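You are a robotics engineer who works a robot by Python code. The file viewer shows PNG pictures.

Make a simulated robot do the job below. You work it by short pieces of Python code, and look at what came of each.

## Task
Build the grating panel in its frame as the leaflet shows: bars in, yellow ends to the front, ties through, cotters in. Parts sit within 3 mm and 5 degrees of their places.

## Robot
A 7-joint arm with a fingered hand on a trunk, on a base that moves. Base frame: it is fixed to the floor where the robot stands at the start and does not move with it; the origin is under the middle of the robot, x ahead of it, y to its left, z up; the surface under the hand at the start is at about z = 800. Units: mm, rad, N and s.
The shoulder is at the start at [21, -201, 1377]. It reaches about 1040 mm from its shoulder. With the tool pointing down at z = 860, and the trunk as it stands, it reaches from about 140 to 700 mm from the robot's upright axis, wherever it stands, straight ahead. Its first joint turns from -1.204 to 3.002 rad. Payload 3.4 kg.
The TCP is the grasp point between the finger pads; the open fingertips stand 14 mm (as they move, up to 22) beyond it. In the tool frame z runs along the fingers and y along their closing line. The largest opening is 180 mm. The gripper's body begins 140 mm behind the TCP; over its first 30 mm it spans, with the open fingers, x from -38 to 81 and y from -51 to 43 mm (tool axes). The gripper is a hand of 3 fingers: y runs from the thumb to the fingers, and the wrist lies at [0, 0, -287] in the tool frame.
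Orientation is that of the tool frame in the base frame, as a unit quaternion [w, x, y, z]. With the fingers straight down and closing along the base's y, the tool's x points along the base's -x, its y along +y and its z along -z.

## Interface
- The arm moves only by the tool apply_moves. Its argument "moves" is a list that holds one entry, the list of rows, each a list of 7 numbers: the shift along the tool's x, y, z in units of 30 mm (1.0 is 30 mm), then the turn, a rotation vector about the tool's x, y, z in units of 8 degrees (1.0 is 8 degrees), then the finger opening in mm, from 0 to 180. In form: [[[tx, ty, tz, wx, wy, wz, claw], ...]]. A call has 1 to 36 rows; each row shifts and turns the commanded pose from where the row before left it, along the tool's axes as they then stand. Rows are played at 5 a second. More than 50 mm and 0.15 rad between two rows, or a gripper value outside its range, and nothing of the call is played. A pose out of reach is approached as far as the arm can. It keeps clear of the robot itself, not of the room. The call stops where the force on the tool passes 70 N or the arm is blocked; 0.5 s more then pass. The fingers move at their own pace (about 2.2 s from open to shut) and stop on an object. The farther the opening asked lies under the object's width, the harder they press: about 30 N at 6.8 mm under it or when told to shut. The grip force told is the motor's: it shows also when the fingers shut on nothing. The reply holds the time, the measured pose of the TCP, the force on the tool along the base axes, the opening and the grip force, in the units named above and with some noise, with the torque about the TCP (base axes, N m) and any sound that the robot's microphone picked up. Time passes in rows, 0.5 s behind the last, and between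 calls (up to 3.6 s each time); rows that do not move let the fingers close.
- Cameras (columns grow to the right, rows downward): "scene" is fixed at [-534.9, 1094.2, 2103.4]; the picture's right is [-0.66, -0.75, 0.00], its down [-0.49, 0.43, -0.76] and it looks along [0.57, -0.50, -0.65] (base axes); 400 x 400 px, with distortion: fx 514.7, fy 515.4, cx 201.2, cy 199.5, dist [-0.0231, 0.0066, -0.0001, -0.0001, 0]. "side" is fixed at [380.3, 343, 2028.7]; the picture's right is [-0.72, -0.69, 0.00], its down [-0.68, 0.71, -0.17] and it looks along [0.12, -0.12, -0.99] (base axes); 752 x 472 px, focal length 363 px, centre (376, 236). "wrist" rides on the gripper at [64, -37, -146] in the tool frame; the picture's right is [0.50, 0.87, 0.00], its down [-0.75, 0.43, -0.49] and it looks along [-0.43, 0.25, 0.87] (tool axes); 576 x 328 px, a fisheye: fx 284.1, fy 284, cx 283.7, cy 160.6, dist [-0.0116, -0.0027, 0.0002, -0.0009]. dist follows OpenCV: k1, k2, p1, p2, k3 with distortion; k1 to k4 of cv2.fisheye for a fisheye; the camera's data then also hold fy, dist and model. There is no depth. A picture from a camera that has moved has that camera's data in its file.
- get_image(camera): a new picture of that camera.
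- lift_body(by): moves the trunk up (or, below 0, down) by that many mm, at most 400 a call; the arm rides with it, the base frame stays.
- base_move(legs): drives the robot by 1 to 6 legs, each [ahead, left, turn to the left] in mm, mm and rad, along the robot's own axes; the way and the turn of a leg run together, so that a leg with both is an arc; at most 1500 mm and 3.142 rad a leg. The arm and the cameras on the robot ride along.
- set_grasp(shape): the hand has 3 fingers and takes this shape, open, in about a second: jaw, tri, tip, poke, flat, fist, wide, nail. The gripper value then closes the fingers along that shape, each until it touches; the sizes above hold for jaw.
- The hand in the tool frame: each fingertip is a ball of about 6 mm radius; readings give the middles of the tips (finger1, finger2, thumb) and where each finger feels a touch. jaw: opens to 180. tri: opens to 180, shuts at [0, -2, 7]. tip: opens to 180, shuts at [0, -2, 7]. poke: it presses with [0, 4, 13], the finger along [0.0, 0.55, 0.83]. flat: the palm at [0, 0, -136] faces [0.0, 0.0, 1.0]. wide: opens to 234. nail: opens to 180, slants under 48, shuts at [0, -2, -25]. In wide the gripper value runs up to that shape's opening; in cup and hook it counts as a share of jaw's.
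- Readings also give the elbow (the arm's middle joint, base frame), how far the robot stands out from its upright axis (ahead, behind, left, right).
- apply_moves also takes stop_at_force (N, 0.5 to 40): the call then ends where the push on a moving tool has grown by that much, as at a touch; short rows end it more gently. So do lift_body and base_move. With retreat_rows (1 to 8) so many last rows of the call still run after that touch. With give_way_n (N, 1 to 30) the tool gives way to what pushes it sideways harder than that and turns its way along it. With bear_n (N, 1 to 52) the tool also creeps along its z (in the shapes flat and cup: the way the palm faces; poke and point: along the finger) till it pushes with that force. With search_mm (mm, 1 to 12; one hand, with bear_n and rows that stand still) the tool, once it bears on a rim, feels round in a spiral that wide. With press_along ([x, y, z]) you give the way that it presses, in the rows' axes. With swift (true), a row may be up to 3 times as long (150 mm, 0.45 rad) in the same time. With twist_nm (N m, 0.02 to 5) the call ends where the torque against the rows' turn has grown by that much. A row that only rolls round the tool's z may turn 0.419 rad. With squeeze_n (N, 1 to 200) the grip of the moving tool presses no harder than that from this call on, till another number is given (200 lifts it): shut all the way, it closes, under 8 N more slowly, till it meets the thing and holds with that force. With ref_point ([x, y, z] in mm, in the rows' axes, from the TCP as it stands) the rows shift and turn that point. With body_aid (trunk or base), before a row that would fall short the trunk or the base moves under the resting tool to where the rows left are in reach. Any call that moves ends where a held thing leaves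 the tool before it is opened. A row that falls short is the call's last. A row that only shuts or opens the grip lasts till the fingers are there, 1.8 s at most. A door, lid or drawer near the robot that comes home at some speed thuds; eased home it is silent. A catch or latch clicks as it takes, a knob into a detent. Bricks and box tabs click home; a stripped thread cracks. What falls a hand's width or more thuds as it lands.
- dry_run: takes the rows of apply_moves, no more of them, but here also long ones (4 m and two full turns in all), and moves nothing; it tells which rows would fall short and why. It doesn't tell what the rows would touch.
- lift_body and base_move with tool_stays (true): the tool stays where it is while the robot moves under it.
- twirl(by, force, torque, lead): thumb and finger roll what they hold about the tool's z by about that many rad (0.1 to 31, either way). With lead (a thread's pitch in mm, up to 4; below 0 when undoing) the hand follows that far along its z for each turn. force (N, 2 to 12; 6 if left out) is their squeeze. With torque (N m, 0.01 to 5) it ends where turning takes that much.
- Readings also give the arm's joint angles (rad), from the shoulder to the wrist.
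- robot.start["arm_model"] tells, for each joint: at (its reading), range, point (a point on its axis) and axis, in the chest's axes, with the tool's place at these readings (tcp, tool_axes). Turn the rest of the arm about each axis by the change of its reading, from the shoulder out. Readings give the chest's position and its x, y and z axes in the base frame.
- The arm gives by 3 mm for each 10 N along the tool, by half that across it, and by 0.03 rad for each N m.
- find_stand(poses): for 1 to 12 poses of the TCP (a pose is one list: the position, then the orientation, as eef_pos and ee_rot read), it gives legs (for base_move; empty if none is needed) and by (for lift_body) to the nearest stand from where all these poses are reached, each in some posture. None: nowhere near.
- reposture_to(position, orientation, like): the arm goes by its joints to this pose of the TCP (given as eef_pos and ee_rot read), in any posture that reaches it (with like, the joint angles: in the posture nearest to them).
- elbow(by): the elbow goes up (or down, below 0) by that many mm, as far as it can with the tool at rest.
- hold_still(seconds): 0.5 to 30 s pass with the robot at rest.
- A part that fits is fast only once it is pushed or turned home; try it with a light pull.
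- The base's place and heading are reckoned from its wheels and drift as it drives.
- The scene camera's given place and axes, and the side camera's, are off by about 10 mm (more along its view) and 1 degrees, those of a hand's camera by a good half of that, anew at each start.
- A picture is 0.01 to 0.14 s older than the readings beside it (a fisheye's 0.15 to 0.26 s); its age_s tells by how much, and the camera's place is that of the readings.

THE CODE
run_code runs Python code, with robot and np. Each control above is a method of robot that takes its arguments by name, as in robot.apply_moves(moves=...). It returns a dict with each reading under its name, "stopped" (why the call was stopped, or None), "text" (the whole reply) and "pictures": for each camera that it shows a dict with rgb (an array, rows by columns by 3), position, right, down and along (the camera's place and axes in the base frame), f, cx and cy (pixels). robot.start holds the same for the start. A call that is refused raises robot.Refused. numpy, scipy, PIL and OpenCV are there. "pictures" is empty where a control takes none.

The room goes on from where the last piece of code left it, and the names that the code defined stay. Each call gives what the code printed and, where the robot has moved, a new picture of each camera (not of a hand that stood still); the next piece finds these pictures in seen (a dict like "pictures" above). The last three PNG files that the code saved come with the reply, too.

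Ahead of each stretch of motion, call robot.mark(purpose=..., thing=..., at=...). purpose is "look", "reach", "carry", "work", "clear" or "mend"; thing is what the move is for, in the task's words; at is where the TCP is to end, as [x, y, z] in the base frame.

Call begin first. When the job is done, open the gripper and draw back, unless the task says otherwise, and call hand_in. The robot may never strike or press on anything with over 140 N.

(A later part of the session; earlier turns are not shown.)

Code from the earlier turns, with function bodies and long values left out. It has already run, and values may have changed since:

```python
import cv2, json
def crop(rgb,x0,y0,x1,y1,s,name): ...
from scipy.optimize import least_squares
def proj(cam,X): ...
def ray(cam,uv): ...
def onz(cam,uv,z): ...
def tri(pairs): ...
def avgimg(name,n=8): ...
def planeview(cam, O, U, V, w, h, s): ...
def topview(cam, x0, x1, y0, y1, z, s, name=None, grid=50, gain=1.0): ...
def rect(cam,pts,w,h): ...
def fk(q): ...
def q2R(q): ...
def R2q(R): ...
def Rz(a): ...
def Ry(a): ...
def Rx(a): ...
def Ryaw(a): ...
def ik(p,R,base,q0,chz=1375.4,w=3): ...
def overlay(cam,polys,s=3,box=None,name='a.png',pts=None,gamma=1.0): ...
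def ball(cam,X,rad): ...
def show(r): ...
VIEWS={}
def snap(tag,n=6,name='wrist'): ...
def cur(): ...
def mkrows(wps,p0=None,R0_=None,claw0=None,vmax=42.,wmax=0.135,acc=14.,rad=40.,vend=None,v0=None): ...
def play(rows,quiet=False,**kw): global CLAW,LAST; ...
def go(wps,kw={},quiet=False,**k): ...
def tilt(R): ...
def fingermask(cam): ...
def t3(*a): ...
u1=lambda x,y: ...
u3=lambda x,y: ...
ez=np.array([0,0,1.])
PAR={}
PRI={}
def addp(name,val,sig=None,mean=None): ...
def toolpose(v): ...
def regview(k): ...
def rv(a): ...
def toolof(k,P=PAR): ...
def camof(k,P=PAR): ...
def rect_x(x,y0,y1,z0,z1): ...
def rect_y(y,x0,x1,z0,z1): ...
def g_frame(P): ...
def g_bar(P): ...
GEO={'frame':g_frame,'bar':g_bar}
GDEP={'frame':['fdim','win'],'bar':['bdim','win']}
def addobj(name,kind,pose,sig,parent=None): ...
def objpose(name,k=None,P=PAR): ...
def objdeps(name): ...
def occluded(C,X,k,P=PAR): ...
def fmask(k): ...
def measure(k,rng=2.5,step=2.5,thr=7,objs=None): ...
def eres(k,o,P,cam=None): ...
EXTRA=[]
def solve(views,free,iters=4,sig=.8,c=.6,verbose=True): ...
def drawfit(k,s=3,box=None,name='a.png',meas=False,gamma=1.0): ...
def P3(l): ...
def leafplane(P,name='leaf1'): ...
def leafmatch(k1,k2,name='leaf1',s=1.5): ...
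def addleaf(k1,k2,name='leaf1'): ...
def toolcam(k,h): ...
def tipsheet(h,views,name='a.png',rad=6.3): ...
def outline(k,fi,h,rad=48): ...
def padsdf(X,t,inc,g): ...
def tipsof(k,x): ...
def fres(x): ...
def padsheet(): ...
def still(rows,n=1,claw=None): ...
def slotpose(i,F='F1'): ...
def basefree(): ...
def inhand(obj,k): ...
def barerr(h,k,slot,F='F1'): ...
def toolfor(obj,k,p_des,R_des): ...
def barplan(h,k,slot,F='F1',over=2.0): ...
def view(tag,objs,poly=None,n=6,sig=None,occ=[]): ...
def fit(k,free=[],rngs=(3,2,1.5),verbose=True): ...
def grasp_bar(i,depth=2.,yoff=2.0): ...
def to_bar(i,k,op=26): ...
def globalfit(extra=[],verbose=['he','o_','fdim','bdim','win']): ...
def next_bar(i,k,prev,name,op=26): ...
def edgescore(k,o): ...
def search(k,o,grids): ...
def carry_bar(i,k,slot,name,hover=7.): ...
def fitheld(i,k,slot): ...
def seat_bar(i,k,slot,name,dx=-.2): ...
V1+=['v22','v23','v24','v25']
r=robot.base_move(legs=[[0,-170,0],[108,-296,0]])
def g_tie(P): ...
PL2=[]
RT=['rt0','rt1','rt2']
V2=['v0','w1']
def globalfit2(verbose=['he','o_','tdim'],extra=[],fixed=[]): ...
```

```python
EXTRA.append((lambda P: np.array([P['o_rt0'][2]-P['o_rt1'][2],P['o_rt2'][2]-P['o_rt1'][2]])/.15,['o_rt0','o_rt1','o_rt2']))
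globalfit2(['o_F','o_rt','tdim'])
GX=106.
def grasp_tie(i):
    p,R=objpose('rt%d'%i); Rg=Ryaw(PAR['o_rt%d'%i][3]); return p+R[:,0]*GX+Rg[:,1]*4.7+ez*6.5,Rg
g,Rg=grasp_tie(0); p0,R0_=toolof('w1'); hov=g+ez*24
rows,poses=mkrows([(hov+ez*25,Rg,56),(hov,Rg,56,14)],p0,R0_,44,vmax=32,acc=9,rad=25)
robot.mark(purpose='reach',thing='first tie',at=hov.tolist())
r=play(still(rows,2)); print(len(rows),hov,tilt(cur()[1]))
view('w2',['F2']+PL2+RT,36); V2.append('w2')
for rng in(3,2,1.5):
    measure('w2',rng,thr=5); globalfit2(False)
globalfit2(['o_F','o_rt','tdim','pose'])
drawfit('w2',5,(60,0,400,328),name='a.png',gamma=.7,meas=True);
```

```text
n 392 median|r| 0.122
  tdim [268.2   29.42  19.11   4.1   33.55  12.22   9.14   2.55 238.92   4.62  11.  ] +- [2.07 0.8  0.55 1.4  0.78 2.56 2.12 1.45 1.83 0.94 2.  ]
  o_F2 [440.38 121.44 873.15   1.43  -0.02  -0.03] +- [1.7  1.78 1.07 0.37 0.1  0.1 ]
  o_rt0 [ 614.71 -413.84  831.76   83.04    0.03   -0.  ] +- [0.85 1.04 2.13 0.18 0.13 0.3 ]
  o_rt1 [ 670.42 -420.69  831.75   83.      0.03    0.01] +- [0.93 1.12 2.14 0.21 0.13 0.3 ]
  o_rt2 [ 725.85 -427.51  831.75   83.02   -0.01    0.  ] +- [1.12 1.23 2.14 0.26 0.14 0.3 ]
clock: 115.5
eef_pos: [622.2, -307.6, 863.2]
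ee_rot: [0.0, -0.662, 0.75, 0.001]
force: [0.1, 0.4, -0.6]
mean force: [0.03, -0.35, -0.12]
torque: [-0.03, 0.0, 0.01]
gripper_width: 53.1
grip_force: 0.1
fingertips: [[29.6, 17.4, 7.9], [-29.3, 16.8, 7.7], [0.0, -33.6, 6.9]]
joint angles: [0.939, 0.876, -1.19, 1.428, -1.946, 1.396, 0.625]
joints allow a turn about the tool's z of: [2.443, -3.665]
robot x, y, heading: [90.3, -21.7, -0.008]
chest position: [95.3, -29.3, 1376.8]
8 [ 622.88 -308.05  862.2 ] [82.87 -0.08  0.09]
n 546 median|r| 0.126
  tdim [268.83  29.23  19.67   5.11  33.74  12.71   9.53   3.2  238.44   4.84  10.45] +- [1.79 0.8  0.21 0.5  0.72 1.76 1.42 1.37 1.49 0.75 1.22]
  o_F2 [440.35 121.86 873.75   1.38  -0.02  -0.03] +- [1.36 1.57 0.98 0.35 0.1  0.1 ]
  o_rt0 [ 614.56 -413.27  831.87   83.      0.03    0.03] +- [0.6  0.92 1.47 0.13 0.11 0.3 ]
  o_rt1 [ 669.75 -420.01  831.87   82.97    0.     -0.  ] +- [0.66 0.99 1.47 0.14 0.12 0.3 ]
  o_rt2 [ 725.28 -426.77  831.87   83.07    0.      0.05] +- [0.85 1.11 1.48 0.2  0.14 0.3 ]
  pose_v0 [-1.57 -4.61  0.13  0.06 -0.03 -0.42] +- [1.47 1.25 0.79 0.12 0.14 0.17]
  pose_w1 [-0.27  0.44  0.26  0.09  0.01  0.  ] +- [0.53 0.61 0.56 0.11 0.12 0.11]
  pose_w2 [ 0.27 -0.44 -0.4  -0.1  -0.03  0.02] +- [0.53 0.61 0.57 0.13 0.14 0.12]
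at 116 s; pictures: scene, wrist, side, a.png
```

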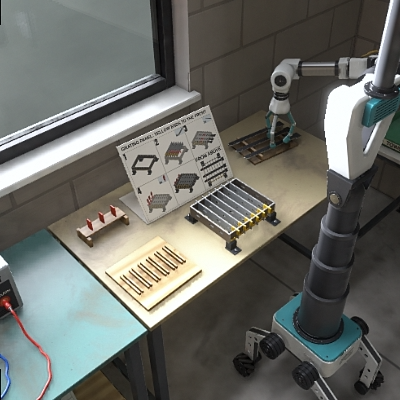

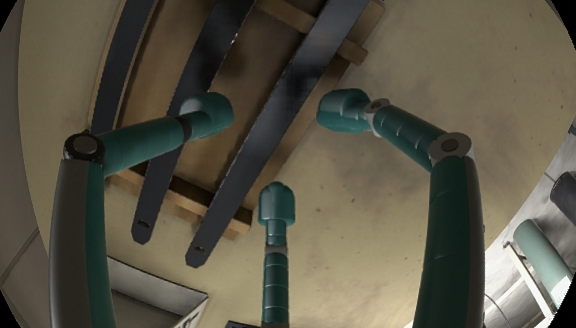

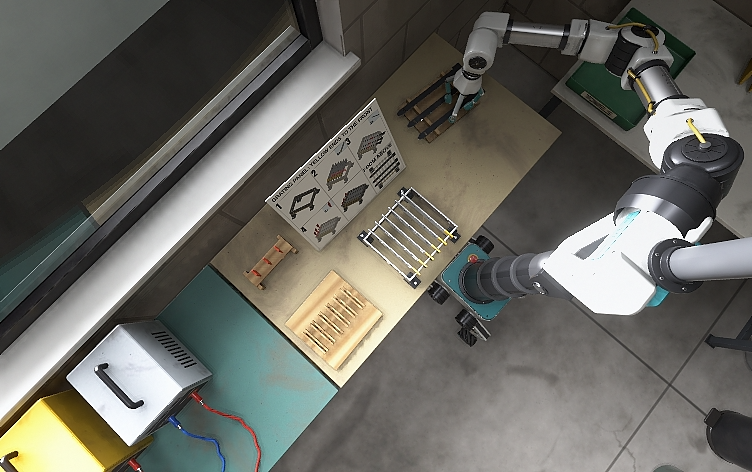

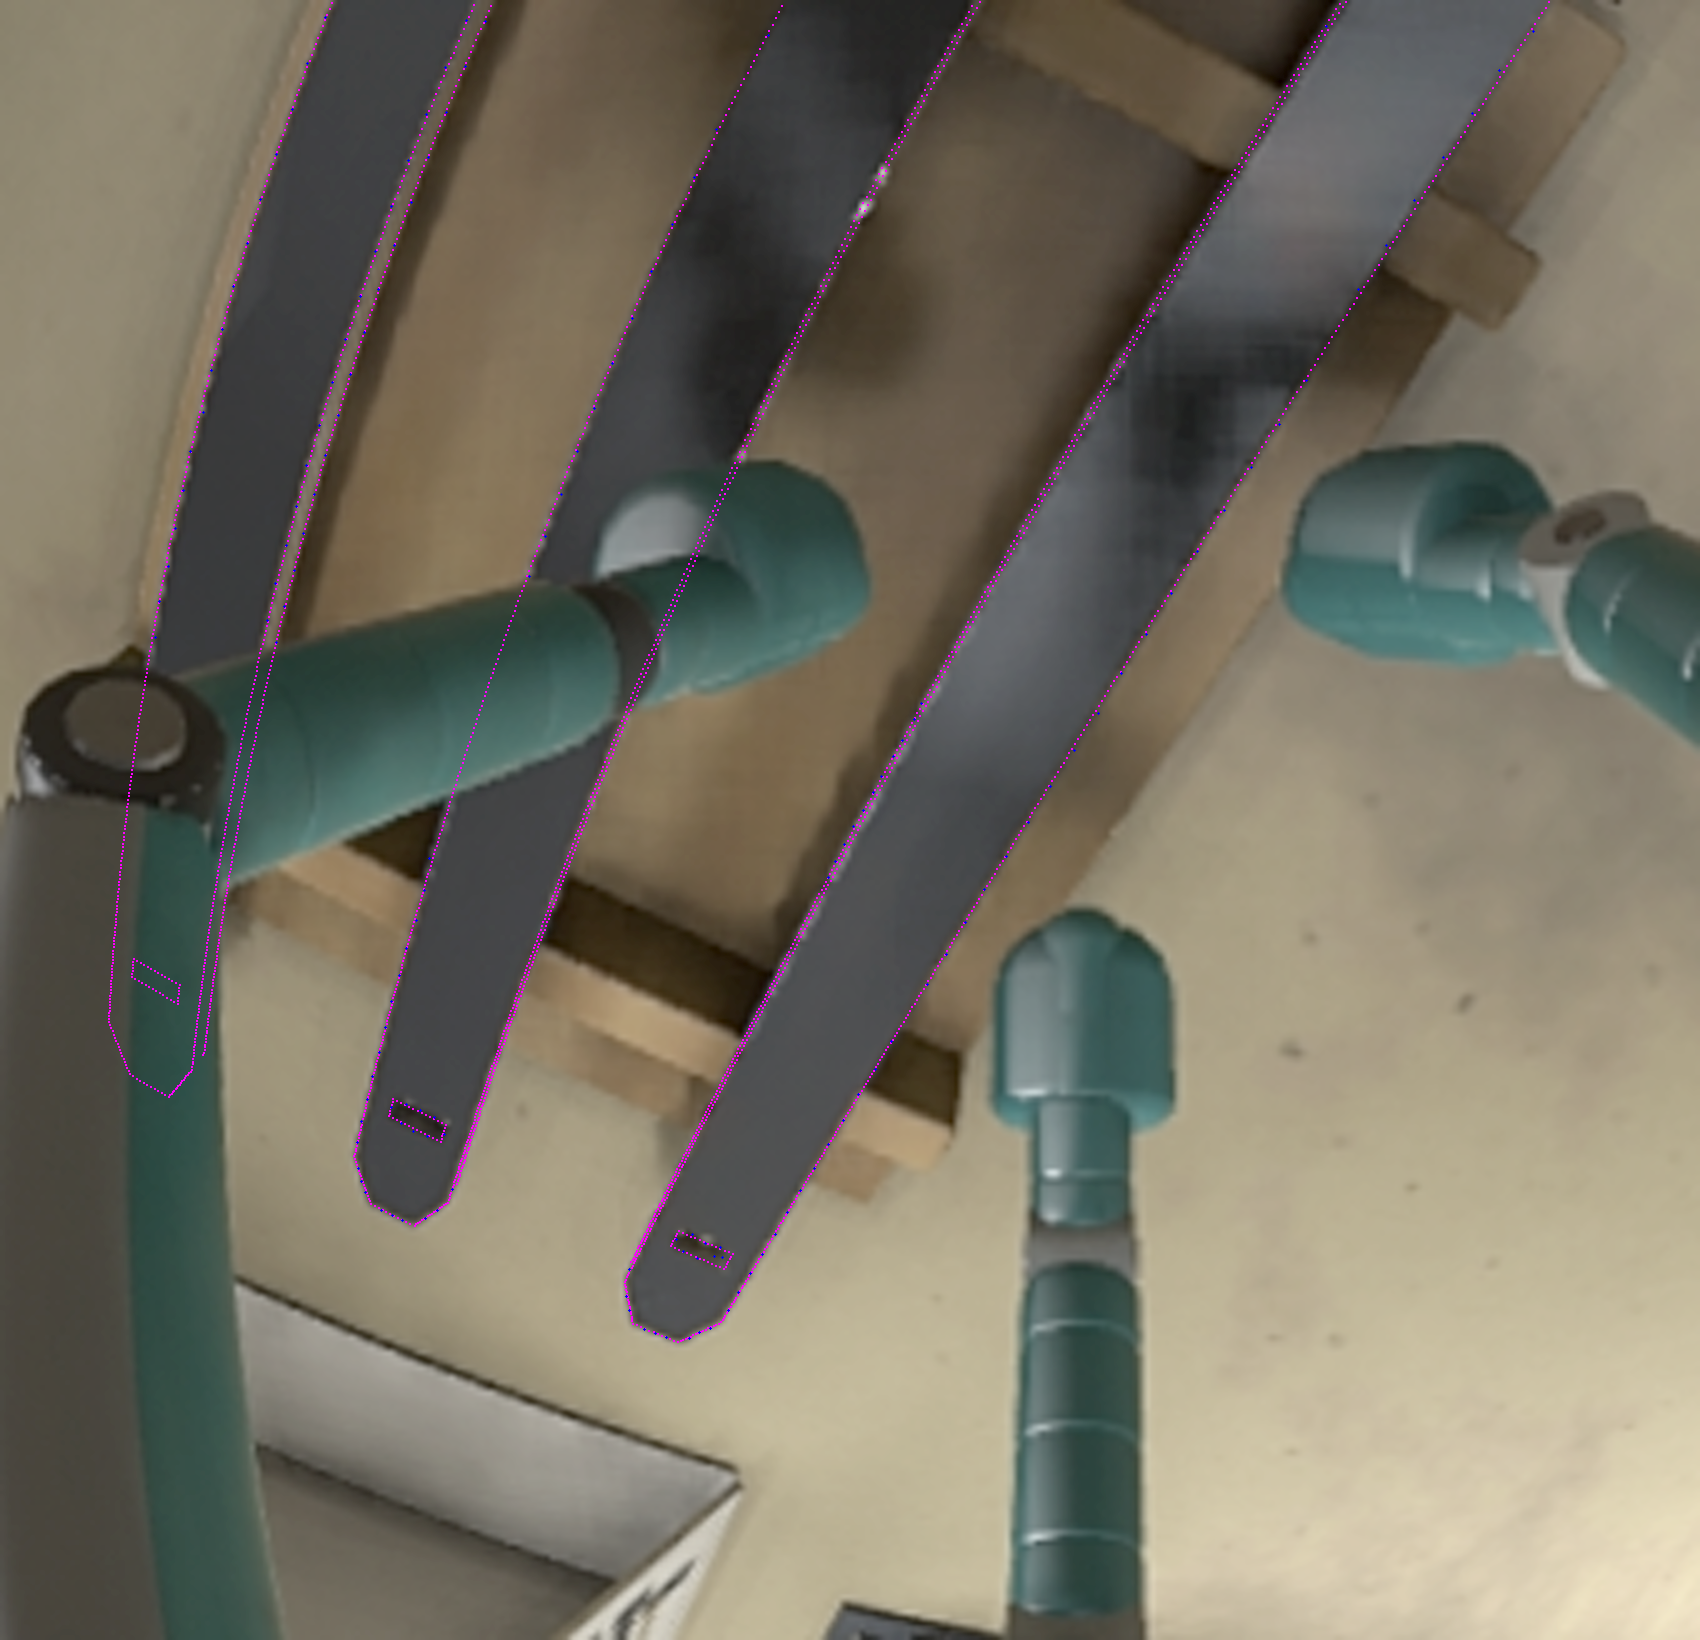

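```python
def specks(k,z=798.):
    v=VIEWS[k]; g=v['rgbf'].mean(2).astype(np.float32); lg=np.log(g+20)
    d=cv2.GaussianBlur(lg,(0,0),2.2)-cv2.GaussianBlur(lg,(0,0),.9)
    gb=cv2.GaussianBlur(lg,(0,0),1.0); gr=np.hypot(cv2.Sobel(gb,cv2.CV_32F,1,0),cv2.Sobel(gb,cv2.CV_32F,0,1))/8
    ring=np.zeros((15,15),np.uint8); cv2.circle(ring,(7,7),6,1,2)
    rough=cv2.dilate(gr,ring); pk=(d==cv2.dilate(d,np.ones((7,7),np.uint8)))&(d>.012)&(rough<.018)&(fmask(k)==0)&(v['rgbf'][...,0]>v['rgbf'][...,2]+12)
    out=[]
    for y,x in zip(*np.where(pk)):
        dx=.5*(d[y,x-1]-d[y,x+1])/(d[y,x-1]-2*d[y,x]+d[y,x+1]); dy=.5*(d[y-1,x]-d[y+1,x])/(d[y-1,x]-2*d[y,x]+d[y+1,x]); out.append([x+dx,y+dy])
    if not out: return np.zeros((0,2)),np.zeros((0,3))
    out=np.array(out); X=onz(camof(k),out,z); ok=(X[:,0]>310)&(X[:,0]<900)&(X[:,1]>-520)&(X[:,1]<600); return out[ok],X[ok]
def tracks(views,z=798.,tol=2.5):
    T=[]
    for k in views:
        uv,X=specks(k,z)
        for u,x in zip(uv,X):
            for t in T:
                if np.linalg.norm(t['X']-x)<tol and k not in t['obs']: t['obs'][k]=u; break
            else: T.append({'X':x,'obs':{k:u}})
    return [t for t in T if len(t['obs'])>1]
T=tracks([k for k in V1 if k not in('v26',)])
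zs=[]
for t in T:
    cs=[camof(k)['position'] for k in t['obs']]; bl=max(np.linalg.norm(a-b) for a in cs for b in cs)
    if len(t['obs'])>=4 and bl>100:
        X,res=tri([(camof(k),u) for k,u in t['obs'].items()]); print(len(t['obs']),X,round(np.abs(res).mean(),2)); zs.append(X[2])
print(np.median(zs))
T2=tracks(V2,np.median(zs),3); print(len(T2))
for t in T2:
    X,res=tri([(camof(k),u) for k,u in t['obs'].items()]); print(list(t['obs']),X,round(np.abs(res).mean(),2))
```

```text
6 [439.12 -60.15 798.31] 0.08
6 [ 513.49 -211.87  797.69] 0.08
4 [ 488.51 -132.15  798.12] 0.25
14 [471.15 -84.07 797.98] 0.06
10 [ 504.23 -162.44  797.87] 0.16
6 [ 495.21 -131.1   797.48] 0.18
13 [ 492.39 -118.77  797.7 ] 0.09
6 [ 533.86 -218.7   797.32] 0.08
14 [429.48  41.78 798.13] 0.1
11 [486.36 -70.05 797.75] 0.08
9 [ 528.89 -175.7   797.38] 0.12
12 [430.54  61.21 798.09] 0.12
6 [ 554.27 -236.72  796.53] 0.12
11 [ 522.01 -143.47  797.54] 0.14
6 [ 576.64 -229.29  797.01] 0.11
10 [519.43 -68.41 797.88] 0.08
6 [507.39 -34.91 798.31] 0.08
7 [446.71 162.41 797.92] 0.13
7 [548.35 318.28 797.98] 0.27
5 [560.47 315.53 796.54] 0.16
9 [554.47 333.95 798.36] 0.24
12 [550.13 346.72 798.11] 0.13
7 [400.34 160.96 797.51] 0.09
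10 [ 517.21 -157.73  798.59] 0.05
13 [458.19  45.11 798.12] 0.08
7 [429.87 137.58 798.04] 0.22
7 [439.47 139.66 797.66] 0.08
5 [463.03 102.57 798.85] 0.17
12 [ 557.22 -122.39  797.98] 0.1
12 [ 583.35 -122.21  798.33] 0.1
4 [570.98 406.63 798.16] 0.16
9 [599.46 408.83 798.26] 0.08
6 [604.84 449.3  797.92] 0.11
5 [488.57 126.08 797.89] 0.05
5 [574.04 323.05 797.71] 0.2
4 [584.24 279.76 798.02] 0.15
5 [531.78 -97.33 798.04] 0.06
7 [ 591.75 -142.51  797.44] 0.09
7 [430.3  -80.96 797.84] 0.15
8 [433.73 -78.05 798.  ] 0.05
797.9475770161536
64
['v0', 'w1', 'w2'] [ 454.59 -498.05  798.19] 0.32
['v0', 'w1', 'w2'] [ 425.95 -416.78  798.35] 0.38
['v0', 'w1', 'w2'] [ 437.78 -431.77  798.41] 0.33
['v0', 'w2'] [ 388.31 -339.25  798.16] 0.28
['v0', 'w1', 'w2'] [ 456.01 -457.8   798.32] 0.38
['v0', 'w1'] [ 357.04 -270.02  798.71] 0.0
['v0', 'w1'] [ 319.83 -210.81  798.04] 0.12
['v0', 'w1', 'w2'] [ 474.35 -446.36  798.74] 0.33
['v0', 'w1'] [ 373.27 -241.82  798.4 ] 0.1
['v0', 'w1', 'w2'] [ 500.56 -461.07  798.5 ] 0.37
['v0', 'w2'] [ 459.8  -379.73  798.72] 0.35
['v0', 'w1'] [ 429.97 -285.93  797.97] 0.0
['v0', 'w1'] [ 397.46 -206.7   798.16] 0.0
['v0', 'w1'] [ 420.69 -234.69  798.4 ] 0.08
['v0', 'w1'] [ 427.3  -241.39  798.31] 0.1
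['v0', 'w2'] [ 509.98 -370.91  799.48] 0.22
['v0', 'w1', 'w2'] [ 394.27 -178.57  798.1 ] 0.18
['v0', 'w2'] [ 514.16 -363.84  798.96] 0.35
['v0', 'w1', 'w2'] [ 419.68 -204.81  798.24] 0.2
['v0', 'w1', 'w2'] [ 495.92 -298.34  798.98] 0.17
['v0', 'w1', 'w2'] [ 462.93 -237.82  798.36] 0.27
['v0', 'w1', 'w2'] [ 440.16 -193.54  798.24] 0.22
['v0', 'w2'] [ 411.06 -127.24  797.74] 0.35
['v0', 'w1', 'w2'] [ 496.77 -254.24  797.53] 0.38
['v0', 'w2'] [ 528.17 -308.74  799.08] 0.28
['v0', 'w1', 'w2'] [ 412.56 -109.18  798.98] 0.12
['v0', 'w1', 'w2'] [ 522.86 -280.59  798.  ] 0.25
['v0', 'w1', 'w2'] [ 509.73 -252.16  798.22] 0.28
['v0', 'w2'] [ 451.88 -150.78  798.43] 0.2
['v0', 'w1', 'w2'] [ 544.87 -302.01  798.66] 0.28
['v0', 'w1', 'w2'] [ 483.86 -196.91  798.31] 0.17
['v0', 'w1', 'w2'] [417.93 -77.51 798.41] 0.25
['v0', 'w1'] [ 564.79 -321.38  798.51] 0.23
['v0', 'w1'] [431.88 -80.57 798.  ] 0.08
['v0', 'w2'] [ 513.37 -211.41  798.39] 0.2
['v0', 'w2'] [435.28 -57.43 797.15] 0.38
['v0', 'w2'] [ 533.43 -217.9   798.57] 0.3
['v0', 'w1', 'w2'] [ 561.72 -259.68  799.02] 0.3
['v0', 'w2'] [471.87 -83.52 798.15] 0.18
['v0', 'w2'] [ 492.86 -118.63  798.8 ] 0.18
['v0', 'w2'] [ 528.91 -175.43  798.82] 0.18
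['v0', 'w2'] [487.06 -69.68 798.43] 0.08
['v0', 'w1'] [ 557.43 -122.92  798.73] 0.1
['v0', 'w1', 'w2'] [ 591.31 -142.38  798.6 ] 0.15
['v0', 'w1', 'w2'] [ 583.87 -122.86  798.52] 0.18
['v0', 'w1'] [ 829.36 -355.46  798.79] 0.2
['w1', 'w2'] [ 791.58 -327.33  792.88] 0.52
['w1', 'w2'] [ 413.31 -479.34  796.53] 0.28
['w1', 'w2'] [ 379.82 -496.17  795.97] 0.4
['w1', 'w2'] [ 403.38 -479.94  796.04] 0.32
['w1', 'w2'] [ 813.36 -286.94  795.4 ] 0.57
['w1', 'w2'] [ 385.38 -473.82  796.43] 0.32
['w1', 'w2'] [ 530.4  -391.01  795.24] 0.4
['w1', 'w2'] [ 385.22 -462.29  796.24] 0.28
['w1', 'w2'] [ 353.01 -469.81  796.42] 0.28
['w1', 'w2'] [ 398.53 -438.74  796.48] 0.35
['w1', 'w2'] [ 369.63 -447.41  796.37] 0.28
['w1', 'w2'] [ 338.93 -456.    795.95] 0.28
['w1', 'w2'] [ 333.73 -441.47  796.71] 0.22
['w1', 'w2'] [ 495.8  -275.16  796.55] 0.32
['w1', 'w2'] [ 480.75 -242.08  796.6 ] 0.35
['w1', 'w2'] [ 452.88 -141.84  798.19] 0.2
['w1', 'w2'] [337.99 -80.45 795.8 ] 0.1
['w1', 'w2'] [403.62 -58.4  797.6 ] 0.08
at 116 s; pictures: none, as the robot has not moved
```

```python
ZT=797.95
def addspecks(k1,k2,tol=2.5):
    u1_,X1=specks(k1,ZT); u2_,X2=specks(k2,ZT)
    if not len(X1) or not len(X2): return
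    D=np.linalg.norm(X1[:,None]-X2[None],axis=2); i=np.where(D.min(1)<tol)[0]; j=D.argmin(1)[i]
    if len(i)<4: return
    a,b=u1_[i],u2_[j]
    def fun(P):
        r=(proj(camof(k2,P),onz(camof(k1,P),a,ZT))-b).ravel(); return r/np.sqrt(1+(r/.6)**2)/.4
    EXTRA.append((fun,['he','pose_'+k1,'pose_'+k2])); print('specks',k1,k2,len(i),round(np.std(fun(PAR))*.4,2))
addspecks('w1','w2');addspecks('w1','v0');addspecks('w2','v0')
globalfit2(['o_F','o_rt','tdim','pose'])
print([round(np.std(f(PAR))*.4,2) for f,d in EXTRA[-3:]])
VV=['v0','v1','v2','v4','v9','v13','v16','v22','w1','w2']
OUT={(k,f):outline(k,f,PAR['he']) for k in VV for f in range(3)}; OUT={k:v for k,v in OUT.items() if len(v)>8}
def fres2(x):
    hh=np.r_[x[:3],PAR['he'][3:]]; r=[]
    for (k,f),o in OUT.items():
        c=toolcam(k,hh); T=np.array(VIEWS[k]['reading']['fingertips'],float); rad=np.linalg.norm(T[:,:2],axis=1).mean()+x[12+VV.index(k)]
        az=np.radians([30,150,-90][f]); t=np.array([rad*np.cos(az),rad*np.sin(az),7.15]); d=ray(c,o); L=np.linalg.norm(t-c['position'])
        X=c['position']+d[:,None,:]*(L+np.arange(-30,15,.25))[None,:,None]
        r.append(padsdf(X,t,x[8]+x[9]*(rad-30)/60+x[10]*((rad-30)/60)**2,x[3:8]).min(1))
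    return np.concatenate(r+[[(x[3]-6)*1,(x[6]+16)*.3,x[11]],x[12:]*2])
x0=np.r_[PAR['he'][:3],6,11.5,5.8,-16,0,.5,-.5,0,0,np.zeros(len(VV))]
s=least_squares(fres2,x0,loss='cauchy',f_scale=.3); print(s.x,np.median(np.abs(s.fun)),len(s.fun)); print(np.sqrt(np.diag(np.linalg.pinv(s.jac.T@s.jac)))*.3)
print(np.mean([np.array(VIEWS[k]['reading']['fingertips'])[:,2] for k in VV]))
```

```text
specks w1 w2 39 0.43
specks w1 v0 32 0.23
specks w2 v0 35 0.25
n 546 median|r| 0.134
  tdim [269.15  29.62  19.73   5.07  33.84  12.77   9.66   2.99 238.74   4.9   10.48] +- [1.28 0.71 0.18 0.5  0.71 1.74 1.41 1.34 0.98 0.77 1.23]
  o_F2 [440.14 122.5  873.56   1.4   -0.02  -0.01] +- [1.16 1.25 0.79 0.3  0.1  0.09]
  o_rt0 [ 614.55 -412.72  830.83   83.01    0.03    0.02] +- [0.57 0.85 0.54 0.12 0.11 0.3 ]
  o_rt1 [ 669.97 -419.58  830.83   82.97    0.     -0.  ] +- [0.61 0.92 0.55 0.14 0.11 0.3 ]
  o_rt2 [ 725.66 -426.51  830.84   83.04   -0.01    0.06] +- [0.68 1.   0.57 0.19 0.14 0.3 ]
  pose_v0 [-2.32 -4.38  0.01  0.09 -0.07 -0.47] +- [0.74 0.66 0.62 0.08 0.1  0.12]
  pose_w1 [-0.29  1.18  0.33  0.02  0.03  0.  ] +- [0.51 0.51 0.46 0.07 0.08 0.11]
  pose_w2 [ 0.31 -1.15 -0.57 -0.08  0.04  0.05] +- [0.51 0.51 0.32 0.05 0.07 0.11]
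[np.float64(0.19), np.float64(0.17), np.float64(0.18)]
[ -63.29   36.55  151.46    0.51    0.06   -1.31  -16.     -1.19  218.75    7.45 -877.88    0.    -95.09  -95.09  -81.07  -20.9   -33.36  -19.05  -18.55
  -19.12  -28.05  -33.55] 0.005239224872919834 1239
[  0.14   0.07   0.32   0.14   0.02   0.64   1.     0.69  77.01 100.77 114.98   0.3    0.31   0.31   0.31   0.3    0.3    0.3    0.3    0.3    0.3    0.3 ]
7.1866666666666665
at 116 s; pictures: none, as the robot has not moved
```

```python
def fres3(x):
    hh=np.r_[x[:3],PAR['he'][3:]]; r=[]
    for (k,f),o in OUT.items():
        c=toolcam(k,hh); T=np.array(VIEWS[k]['reading']['fingertips'],float); rad=np.linalg.norm(T[:,:2],axis=1).mean()+x[11+VV.index(k)]
        az=np.radians([30,150,-90][f]); t=np.array([rad*np.cos(az),rad*np.sin(az),7.15]); d=ray(c,o); L=np.linalg.norm(t-c['position'])
        X=c['position']+d[:,None,:]*(L+np.arange(-30,15,.25))[None,:,None]
        e=padsdf(X,t,x[8]+x[9]*(rad-30)/60+x[10]*((rad-30)/60)**2,x[3:8]).min(1)*170/L; r.append(e/np.sqrt(1+(e/.6)**2)/.5)
    return np.concatenate(r+[[(x[3]-6)/.3,(x[6]+16)/2],x[11:]/.4])
x0=np.r_[PAR['he'][:3],6,11.5,5.8,-16,0,.5,-.5,0,np.zeros(len(VV))]
lo=x0-np.r_[4,4,5,1,2,3,4,4,.5,.7,.5,np.ones(len(VV))*2]; hi=2*x0-lo
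s=least_squares(fres3,x0,bounds=(lo,hi)); print(s.x,np.median(np.abs(s.fun))*.5,len(s.fun)); print(np.sqrt(np.diag(np.linalg.pinv(s.jac.T@s.jac))))
tipsheet(np.r_[s.x[:3],PAR['he'][3:]],['w1','w2','v0'],rad=6)
```

```text
[  0.42   5.51   8.31   6.53  11.36   5.17 -17.29  -0.18   0.46  -0.44  -0.09   0.08   0.24  -0.27   0.4   -1.34   0.36   0.26   0.18   0.16  -0.12] 0.258291986971052 1238
[0.22 0.11 0.5  0.12 0.05 0.17 0.34 0.09 0.01 0.06 0.06 0.25 0.25 0.22 0.16 0.18 0.16 0.15 0.15 0.15 0.14]
at 116 s; pictures: a.png
```

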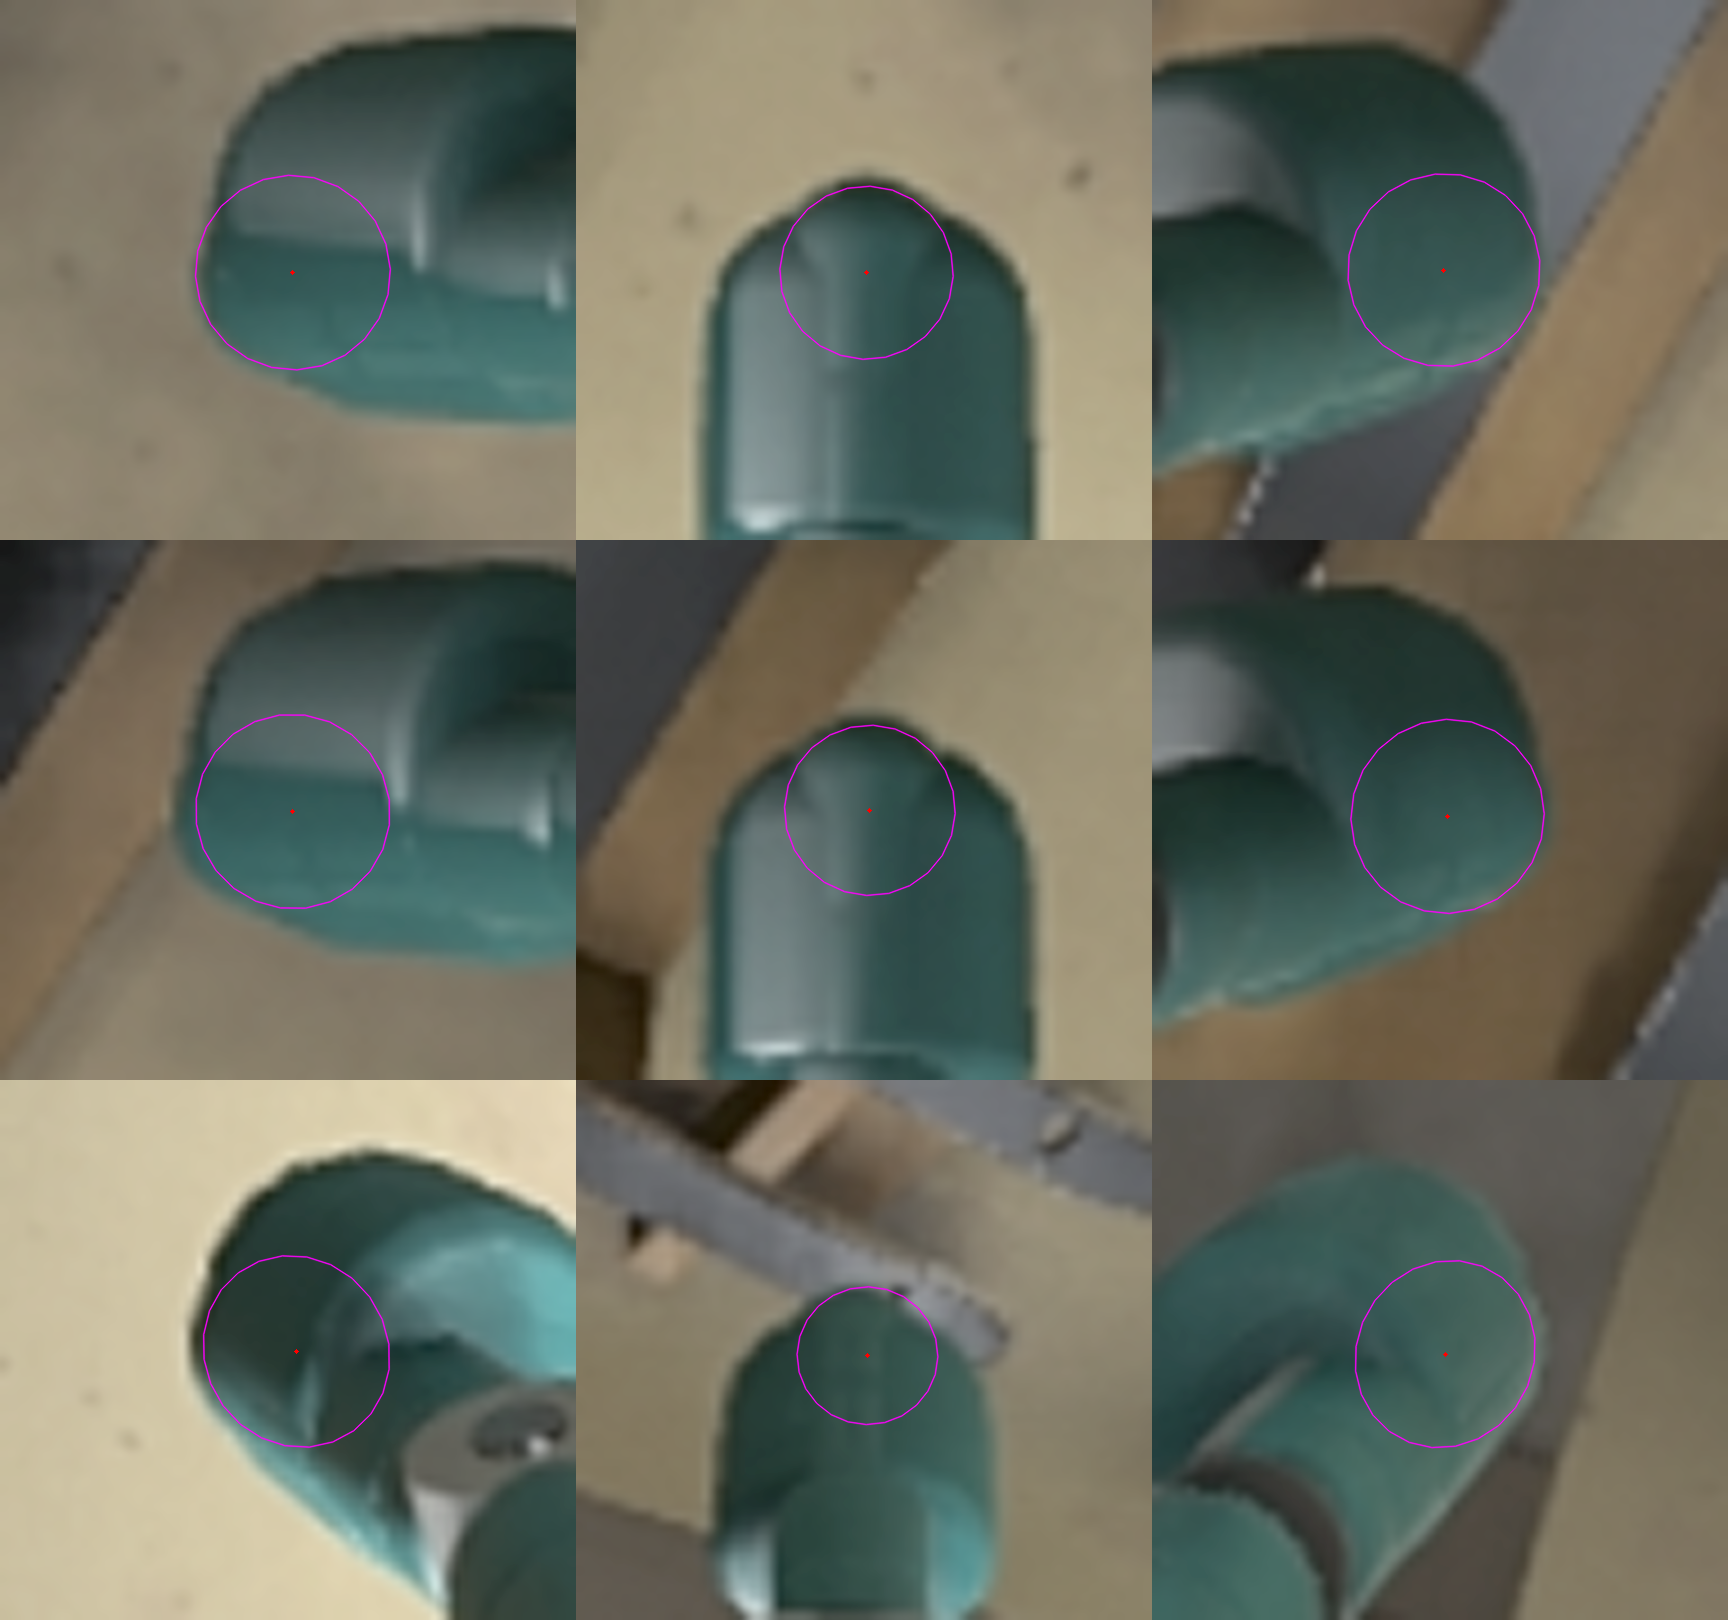

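```python
def grasp_tie(i):
    p,R=objpose('rt%d'%i); Rg=Ryaw(PAR['o_rt%d'%i][3]); return p+R[:,0]*GX+Rg[:,1]*4.7+ez*6.3,Rg
g,Rg=grasp_tie(0); p0,R0_=toolof('w2')
rows,poses=mkrows([(g,Rg,53)],p0,R0_,56,vmax=10,acc=5)
robot.mark(purpose='reach',thing='first tie',at=g.tolist())
r=play(still(rows,1)); print(len(rows),g,tilt(cur()[1]))
view('w3',['F2']+RT,36); V2.append('w3')
for rng in(3,2,1.5):
    measure('w3',rng,thr=5); globalfit2(False)
    if rng==2: addspecks('w3','w1'); addspecks('w3','w2')
globalfit2(['o_rt','tdim','pose_w']); print(inhand('rt0','w3'))
drawfit('w3',3,name='a.png',gamma=.7,meas=True);
```

```text
clock: 116.8
eef_pos: [622.1, -306.1, 836.7]
ee_rot: [-0.001, -0.662, 0.749, -0.003]
force: [0.5, 1.0, 0.0]
torque: [0.02, 0.0, -0.03]
gripper_width: 52.3
grip_force: 0.0
fingertips: [[29.6, 17.4, 7.9], [-29.3, 16.8, 7.7], [0.2, -32.6, 7.5]]
joint angles: [0.911, 0.855, -1.203, 1.393, -1.97, 1.351, 0.621]
joints allow a turn about the tool's z of: [2.443, -3.665]
robot x, y, heading: [90.3, -21.7, -0.008]
chest position: [95.2, -29.3, 1376.8]
4 [ 622.78 -306.93  837.07] [82.94  0.31 -0.18]
specks w3 w1 30 0.38
specks w3 w2 54 0.36
n 703 median|r| 0.136
  tdim [269.    29.65  19.76   5.16  33.92  13.09   9.84   3.09 238.08   5.47  10.34] +- [1.24 0.71 0.12 0.32 0.71 1.49 1.11 1.25 0.94 0.6  0.87]
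  o_rt0 [ 614.54 -412.42  830.53   83.04    0.02    0.06] +- [0.46 0.8  0.47 0.1  0.1  0.3 ]
  o_rt1 [ 669.82 -419.26  830.53   82.95    0.     -0.01] +- [0.5  0.86 0.48 0.11 0.11 0.3 ]
  o_rt2 [ 725.48 -426.21  830.53   83.02   -0.01    0.11] +- [0.58 0.94 0.5  0.17 0.14 0.29]
  pose_w1 [-0.39  1.57 -0.01  0.    0.05  0.01] +- [0.43 0.43 0.43 0.07 0.08 0.09]
  pose_w2 [ 0.16 -1.01 -0.83 -0.07  0.07  0.03] +- [0.41 0.41 0.29 0.05 0.06 0.09]
  pose_w3 [ 0.27 -0.51  1.55  0.07 -0.    0.04] +- [0.41 0.42 0.26 0.05 0.06 0.09]
[-106.59   -5.22   -7.4     0.12   -0.1     0.19]
at 117 s; pictures: scene, wrist, side, a.png
```

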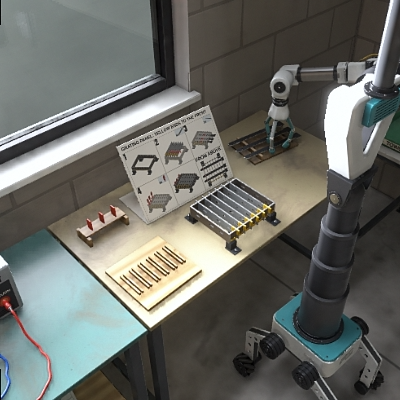

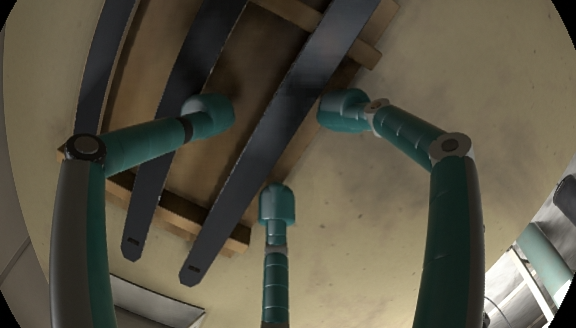

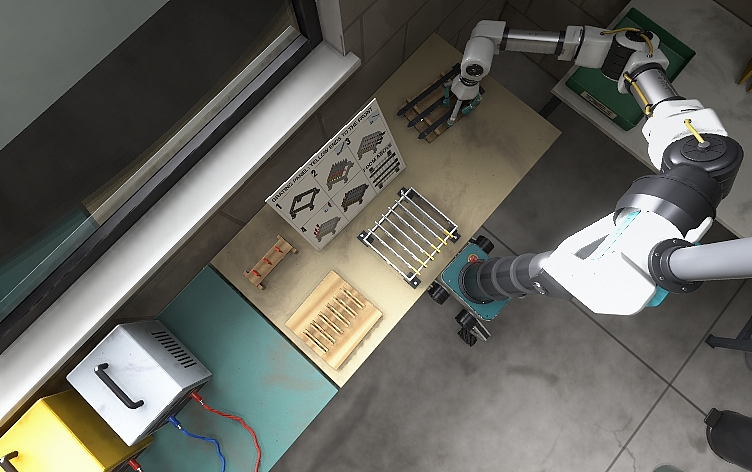

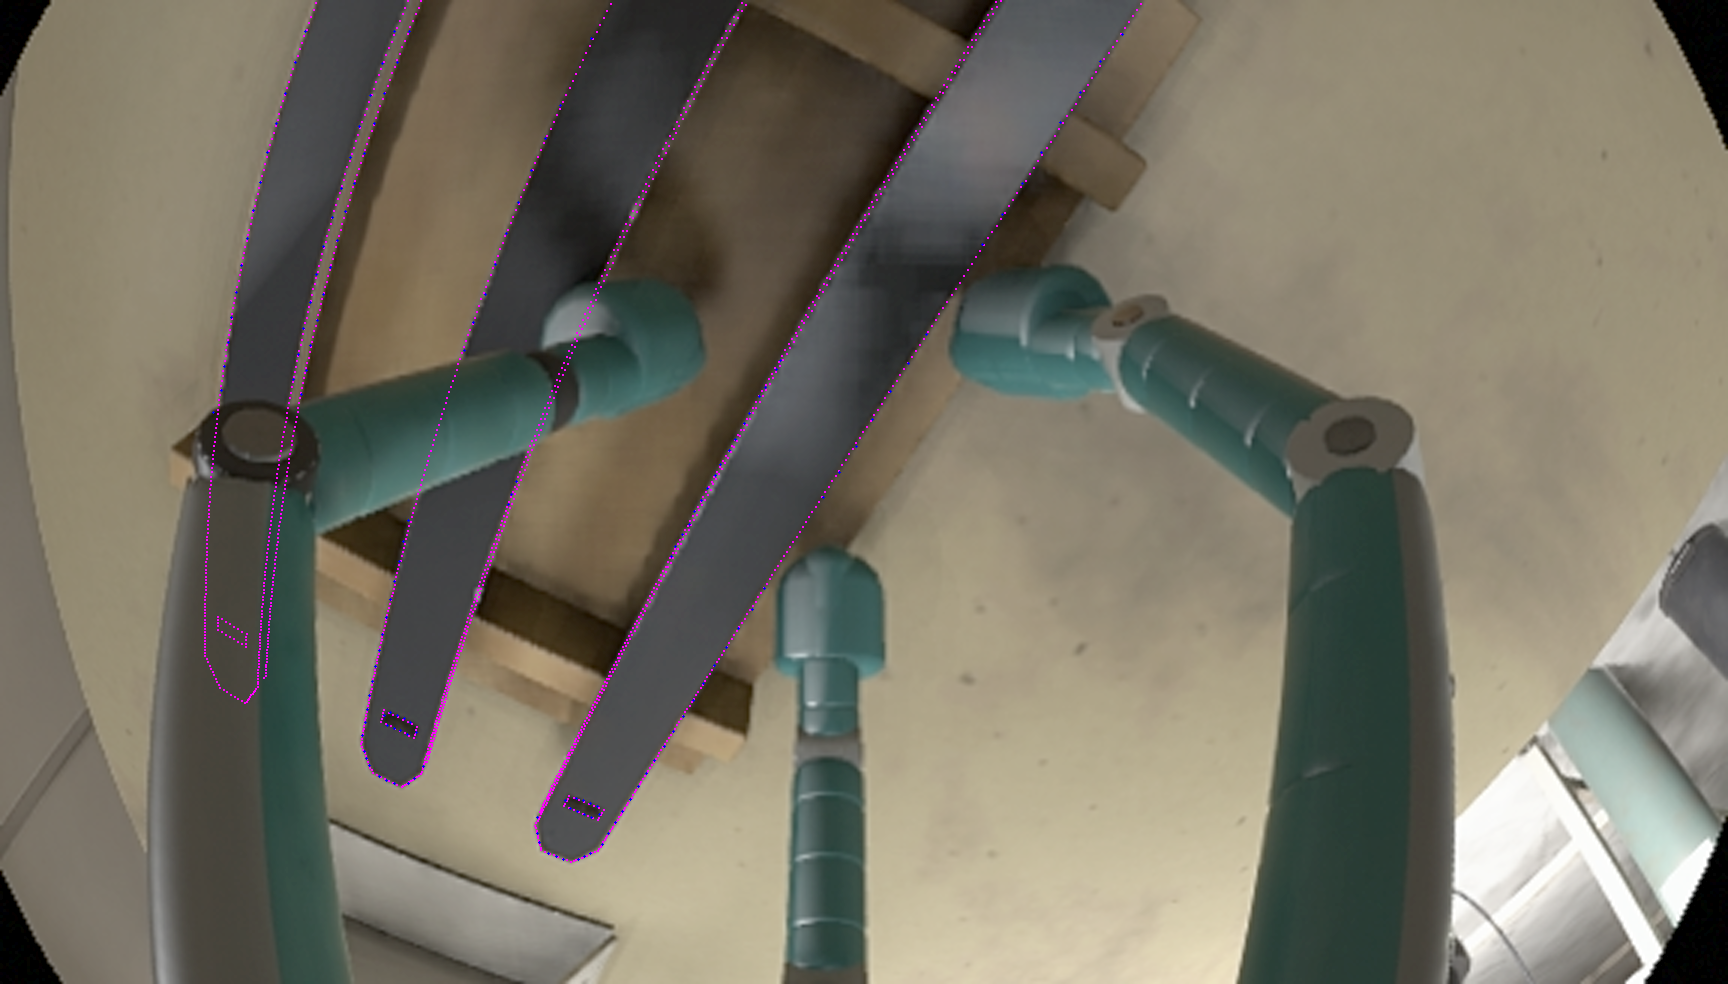

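```python
robot.mark(purpose='reach',thing='first tie',at=g.tolist())
r=play([[0,0,0,0,0,0,0]]*2)
view('w4',['F2','rt1','rt2'],None)
addobj('ht0','tie',inhand('rt0','w3')+[0,1,2,0,0,0],[1,3,3,3,2,5],'tool'); VIEWS['w4']['objs'].append('ht0')
drawfit('w4',3,name='a.png',gamma=.7);
```

```text
clock: 118.6
eef_pos: [621.9, -306.0, 836.5]
ee_rot: [-0.001, -0.662, 0.749, -0.003]
force: [-1.2, 0.5, -0.7]
mean force: [-0.03, 0.01, -0.09]
torque: [0.04, 0.02, -0.03]
gripper_width: 16.3
grip_force: 0.1
fingertips: [[6.9, 6.0, 8.1], [-8.4, 6.5, 8.0], [0.4, -23.8, 7.8]]
touch: [[6.6, 1.4, 6.5], [-7.2, 1.1, 7.6], [0.1, -18.5, 6.6]]
joint angles: [0.911, 0.855, -1.203, 1.393, -1.97, 1.351, 0.621]
joints allow a turn about the tool's z of: [2.443, -3.665]
robot x, y, heading: [90.3, -21.7, -0.008]
chest position: [95.2, -29.3, 1376.8]
at 119 s; pictures: scene, wrist, side, a.png
```

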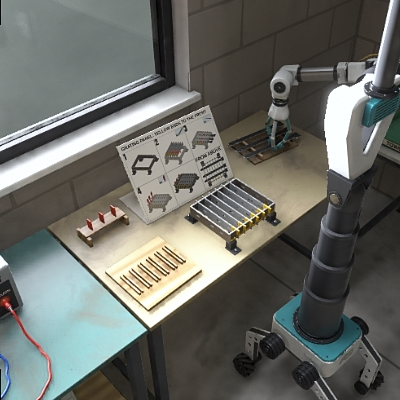

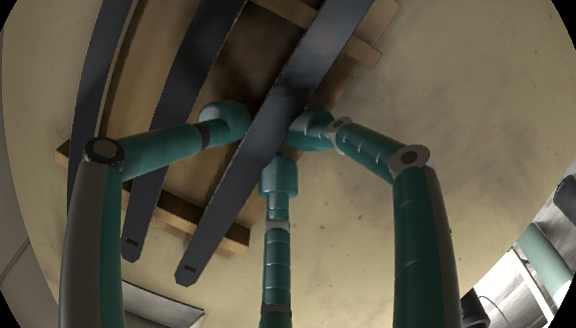

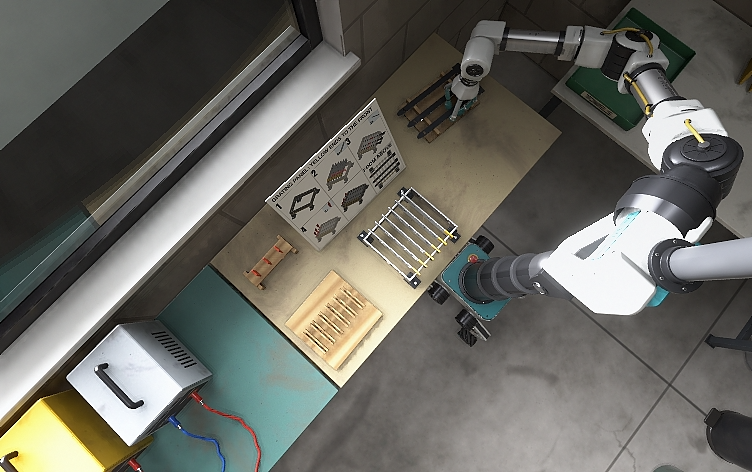

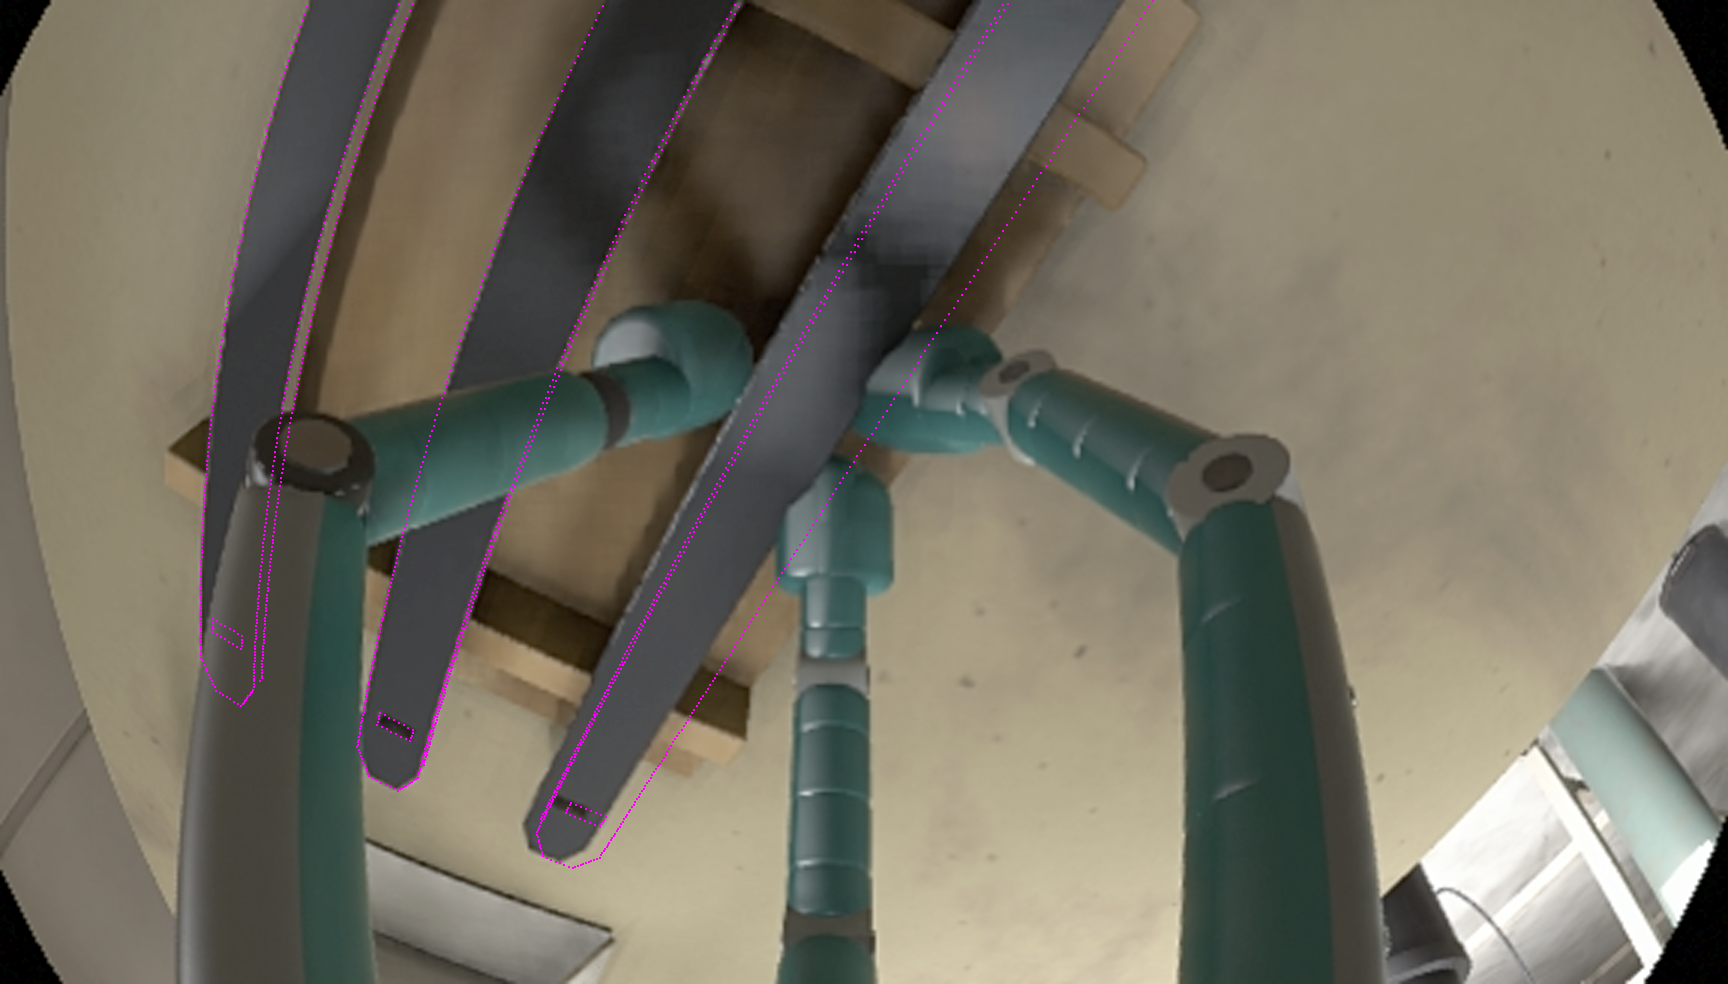

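```python
r=play([[0,0,0,0,0,0,0]]*3)
view('w5',['F2','rt1','rt2','ht0'],None)
drawfit('w5',3,name='a.png',gamma=.7);
```

```text
clock: 119.9
eef_pos: [622.3, -305.8, 837.5]
ee_rot: [-0.001, -0.662, 0.749, -0.003]
force: [0.1, 0.5, 0.3]
mean force: [-0.29, 0.04, -0.29]
torque: [0.01, 0.01, 0.0]
gripper_width: 10.8
grip_force: 30.4
fingertips: [[2.2, -2.7, 6.5], [-4.4, -2.6, 4.6], [0.1, -6.5, 1.4]]
touch: [[26.5, 6.5, -20.3], [-29.4, 5.6, -21.2], -]
joint angles: [0.911, 0.855, -1.203, 1.393, -1.97, 1.351, 0.621]
joints allow a turn about the tool's z of: [2.443, -3.665]
robot x, y, heading: [90.3, -21.7, -0.008]
chest position: [95.6, -29.5, 1376.8]
at 120 s; pictures: scene, wrist, side, a.png
```

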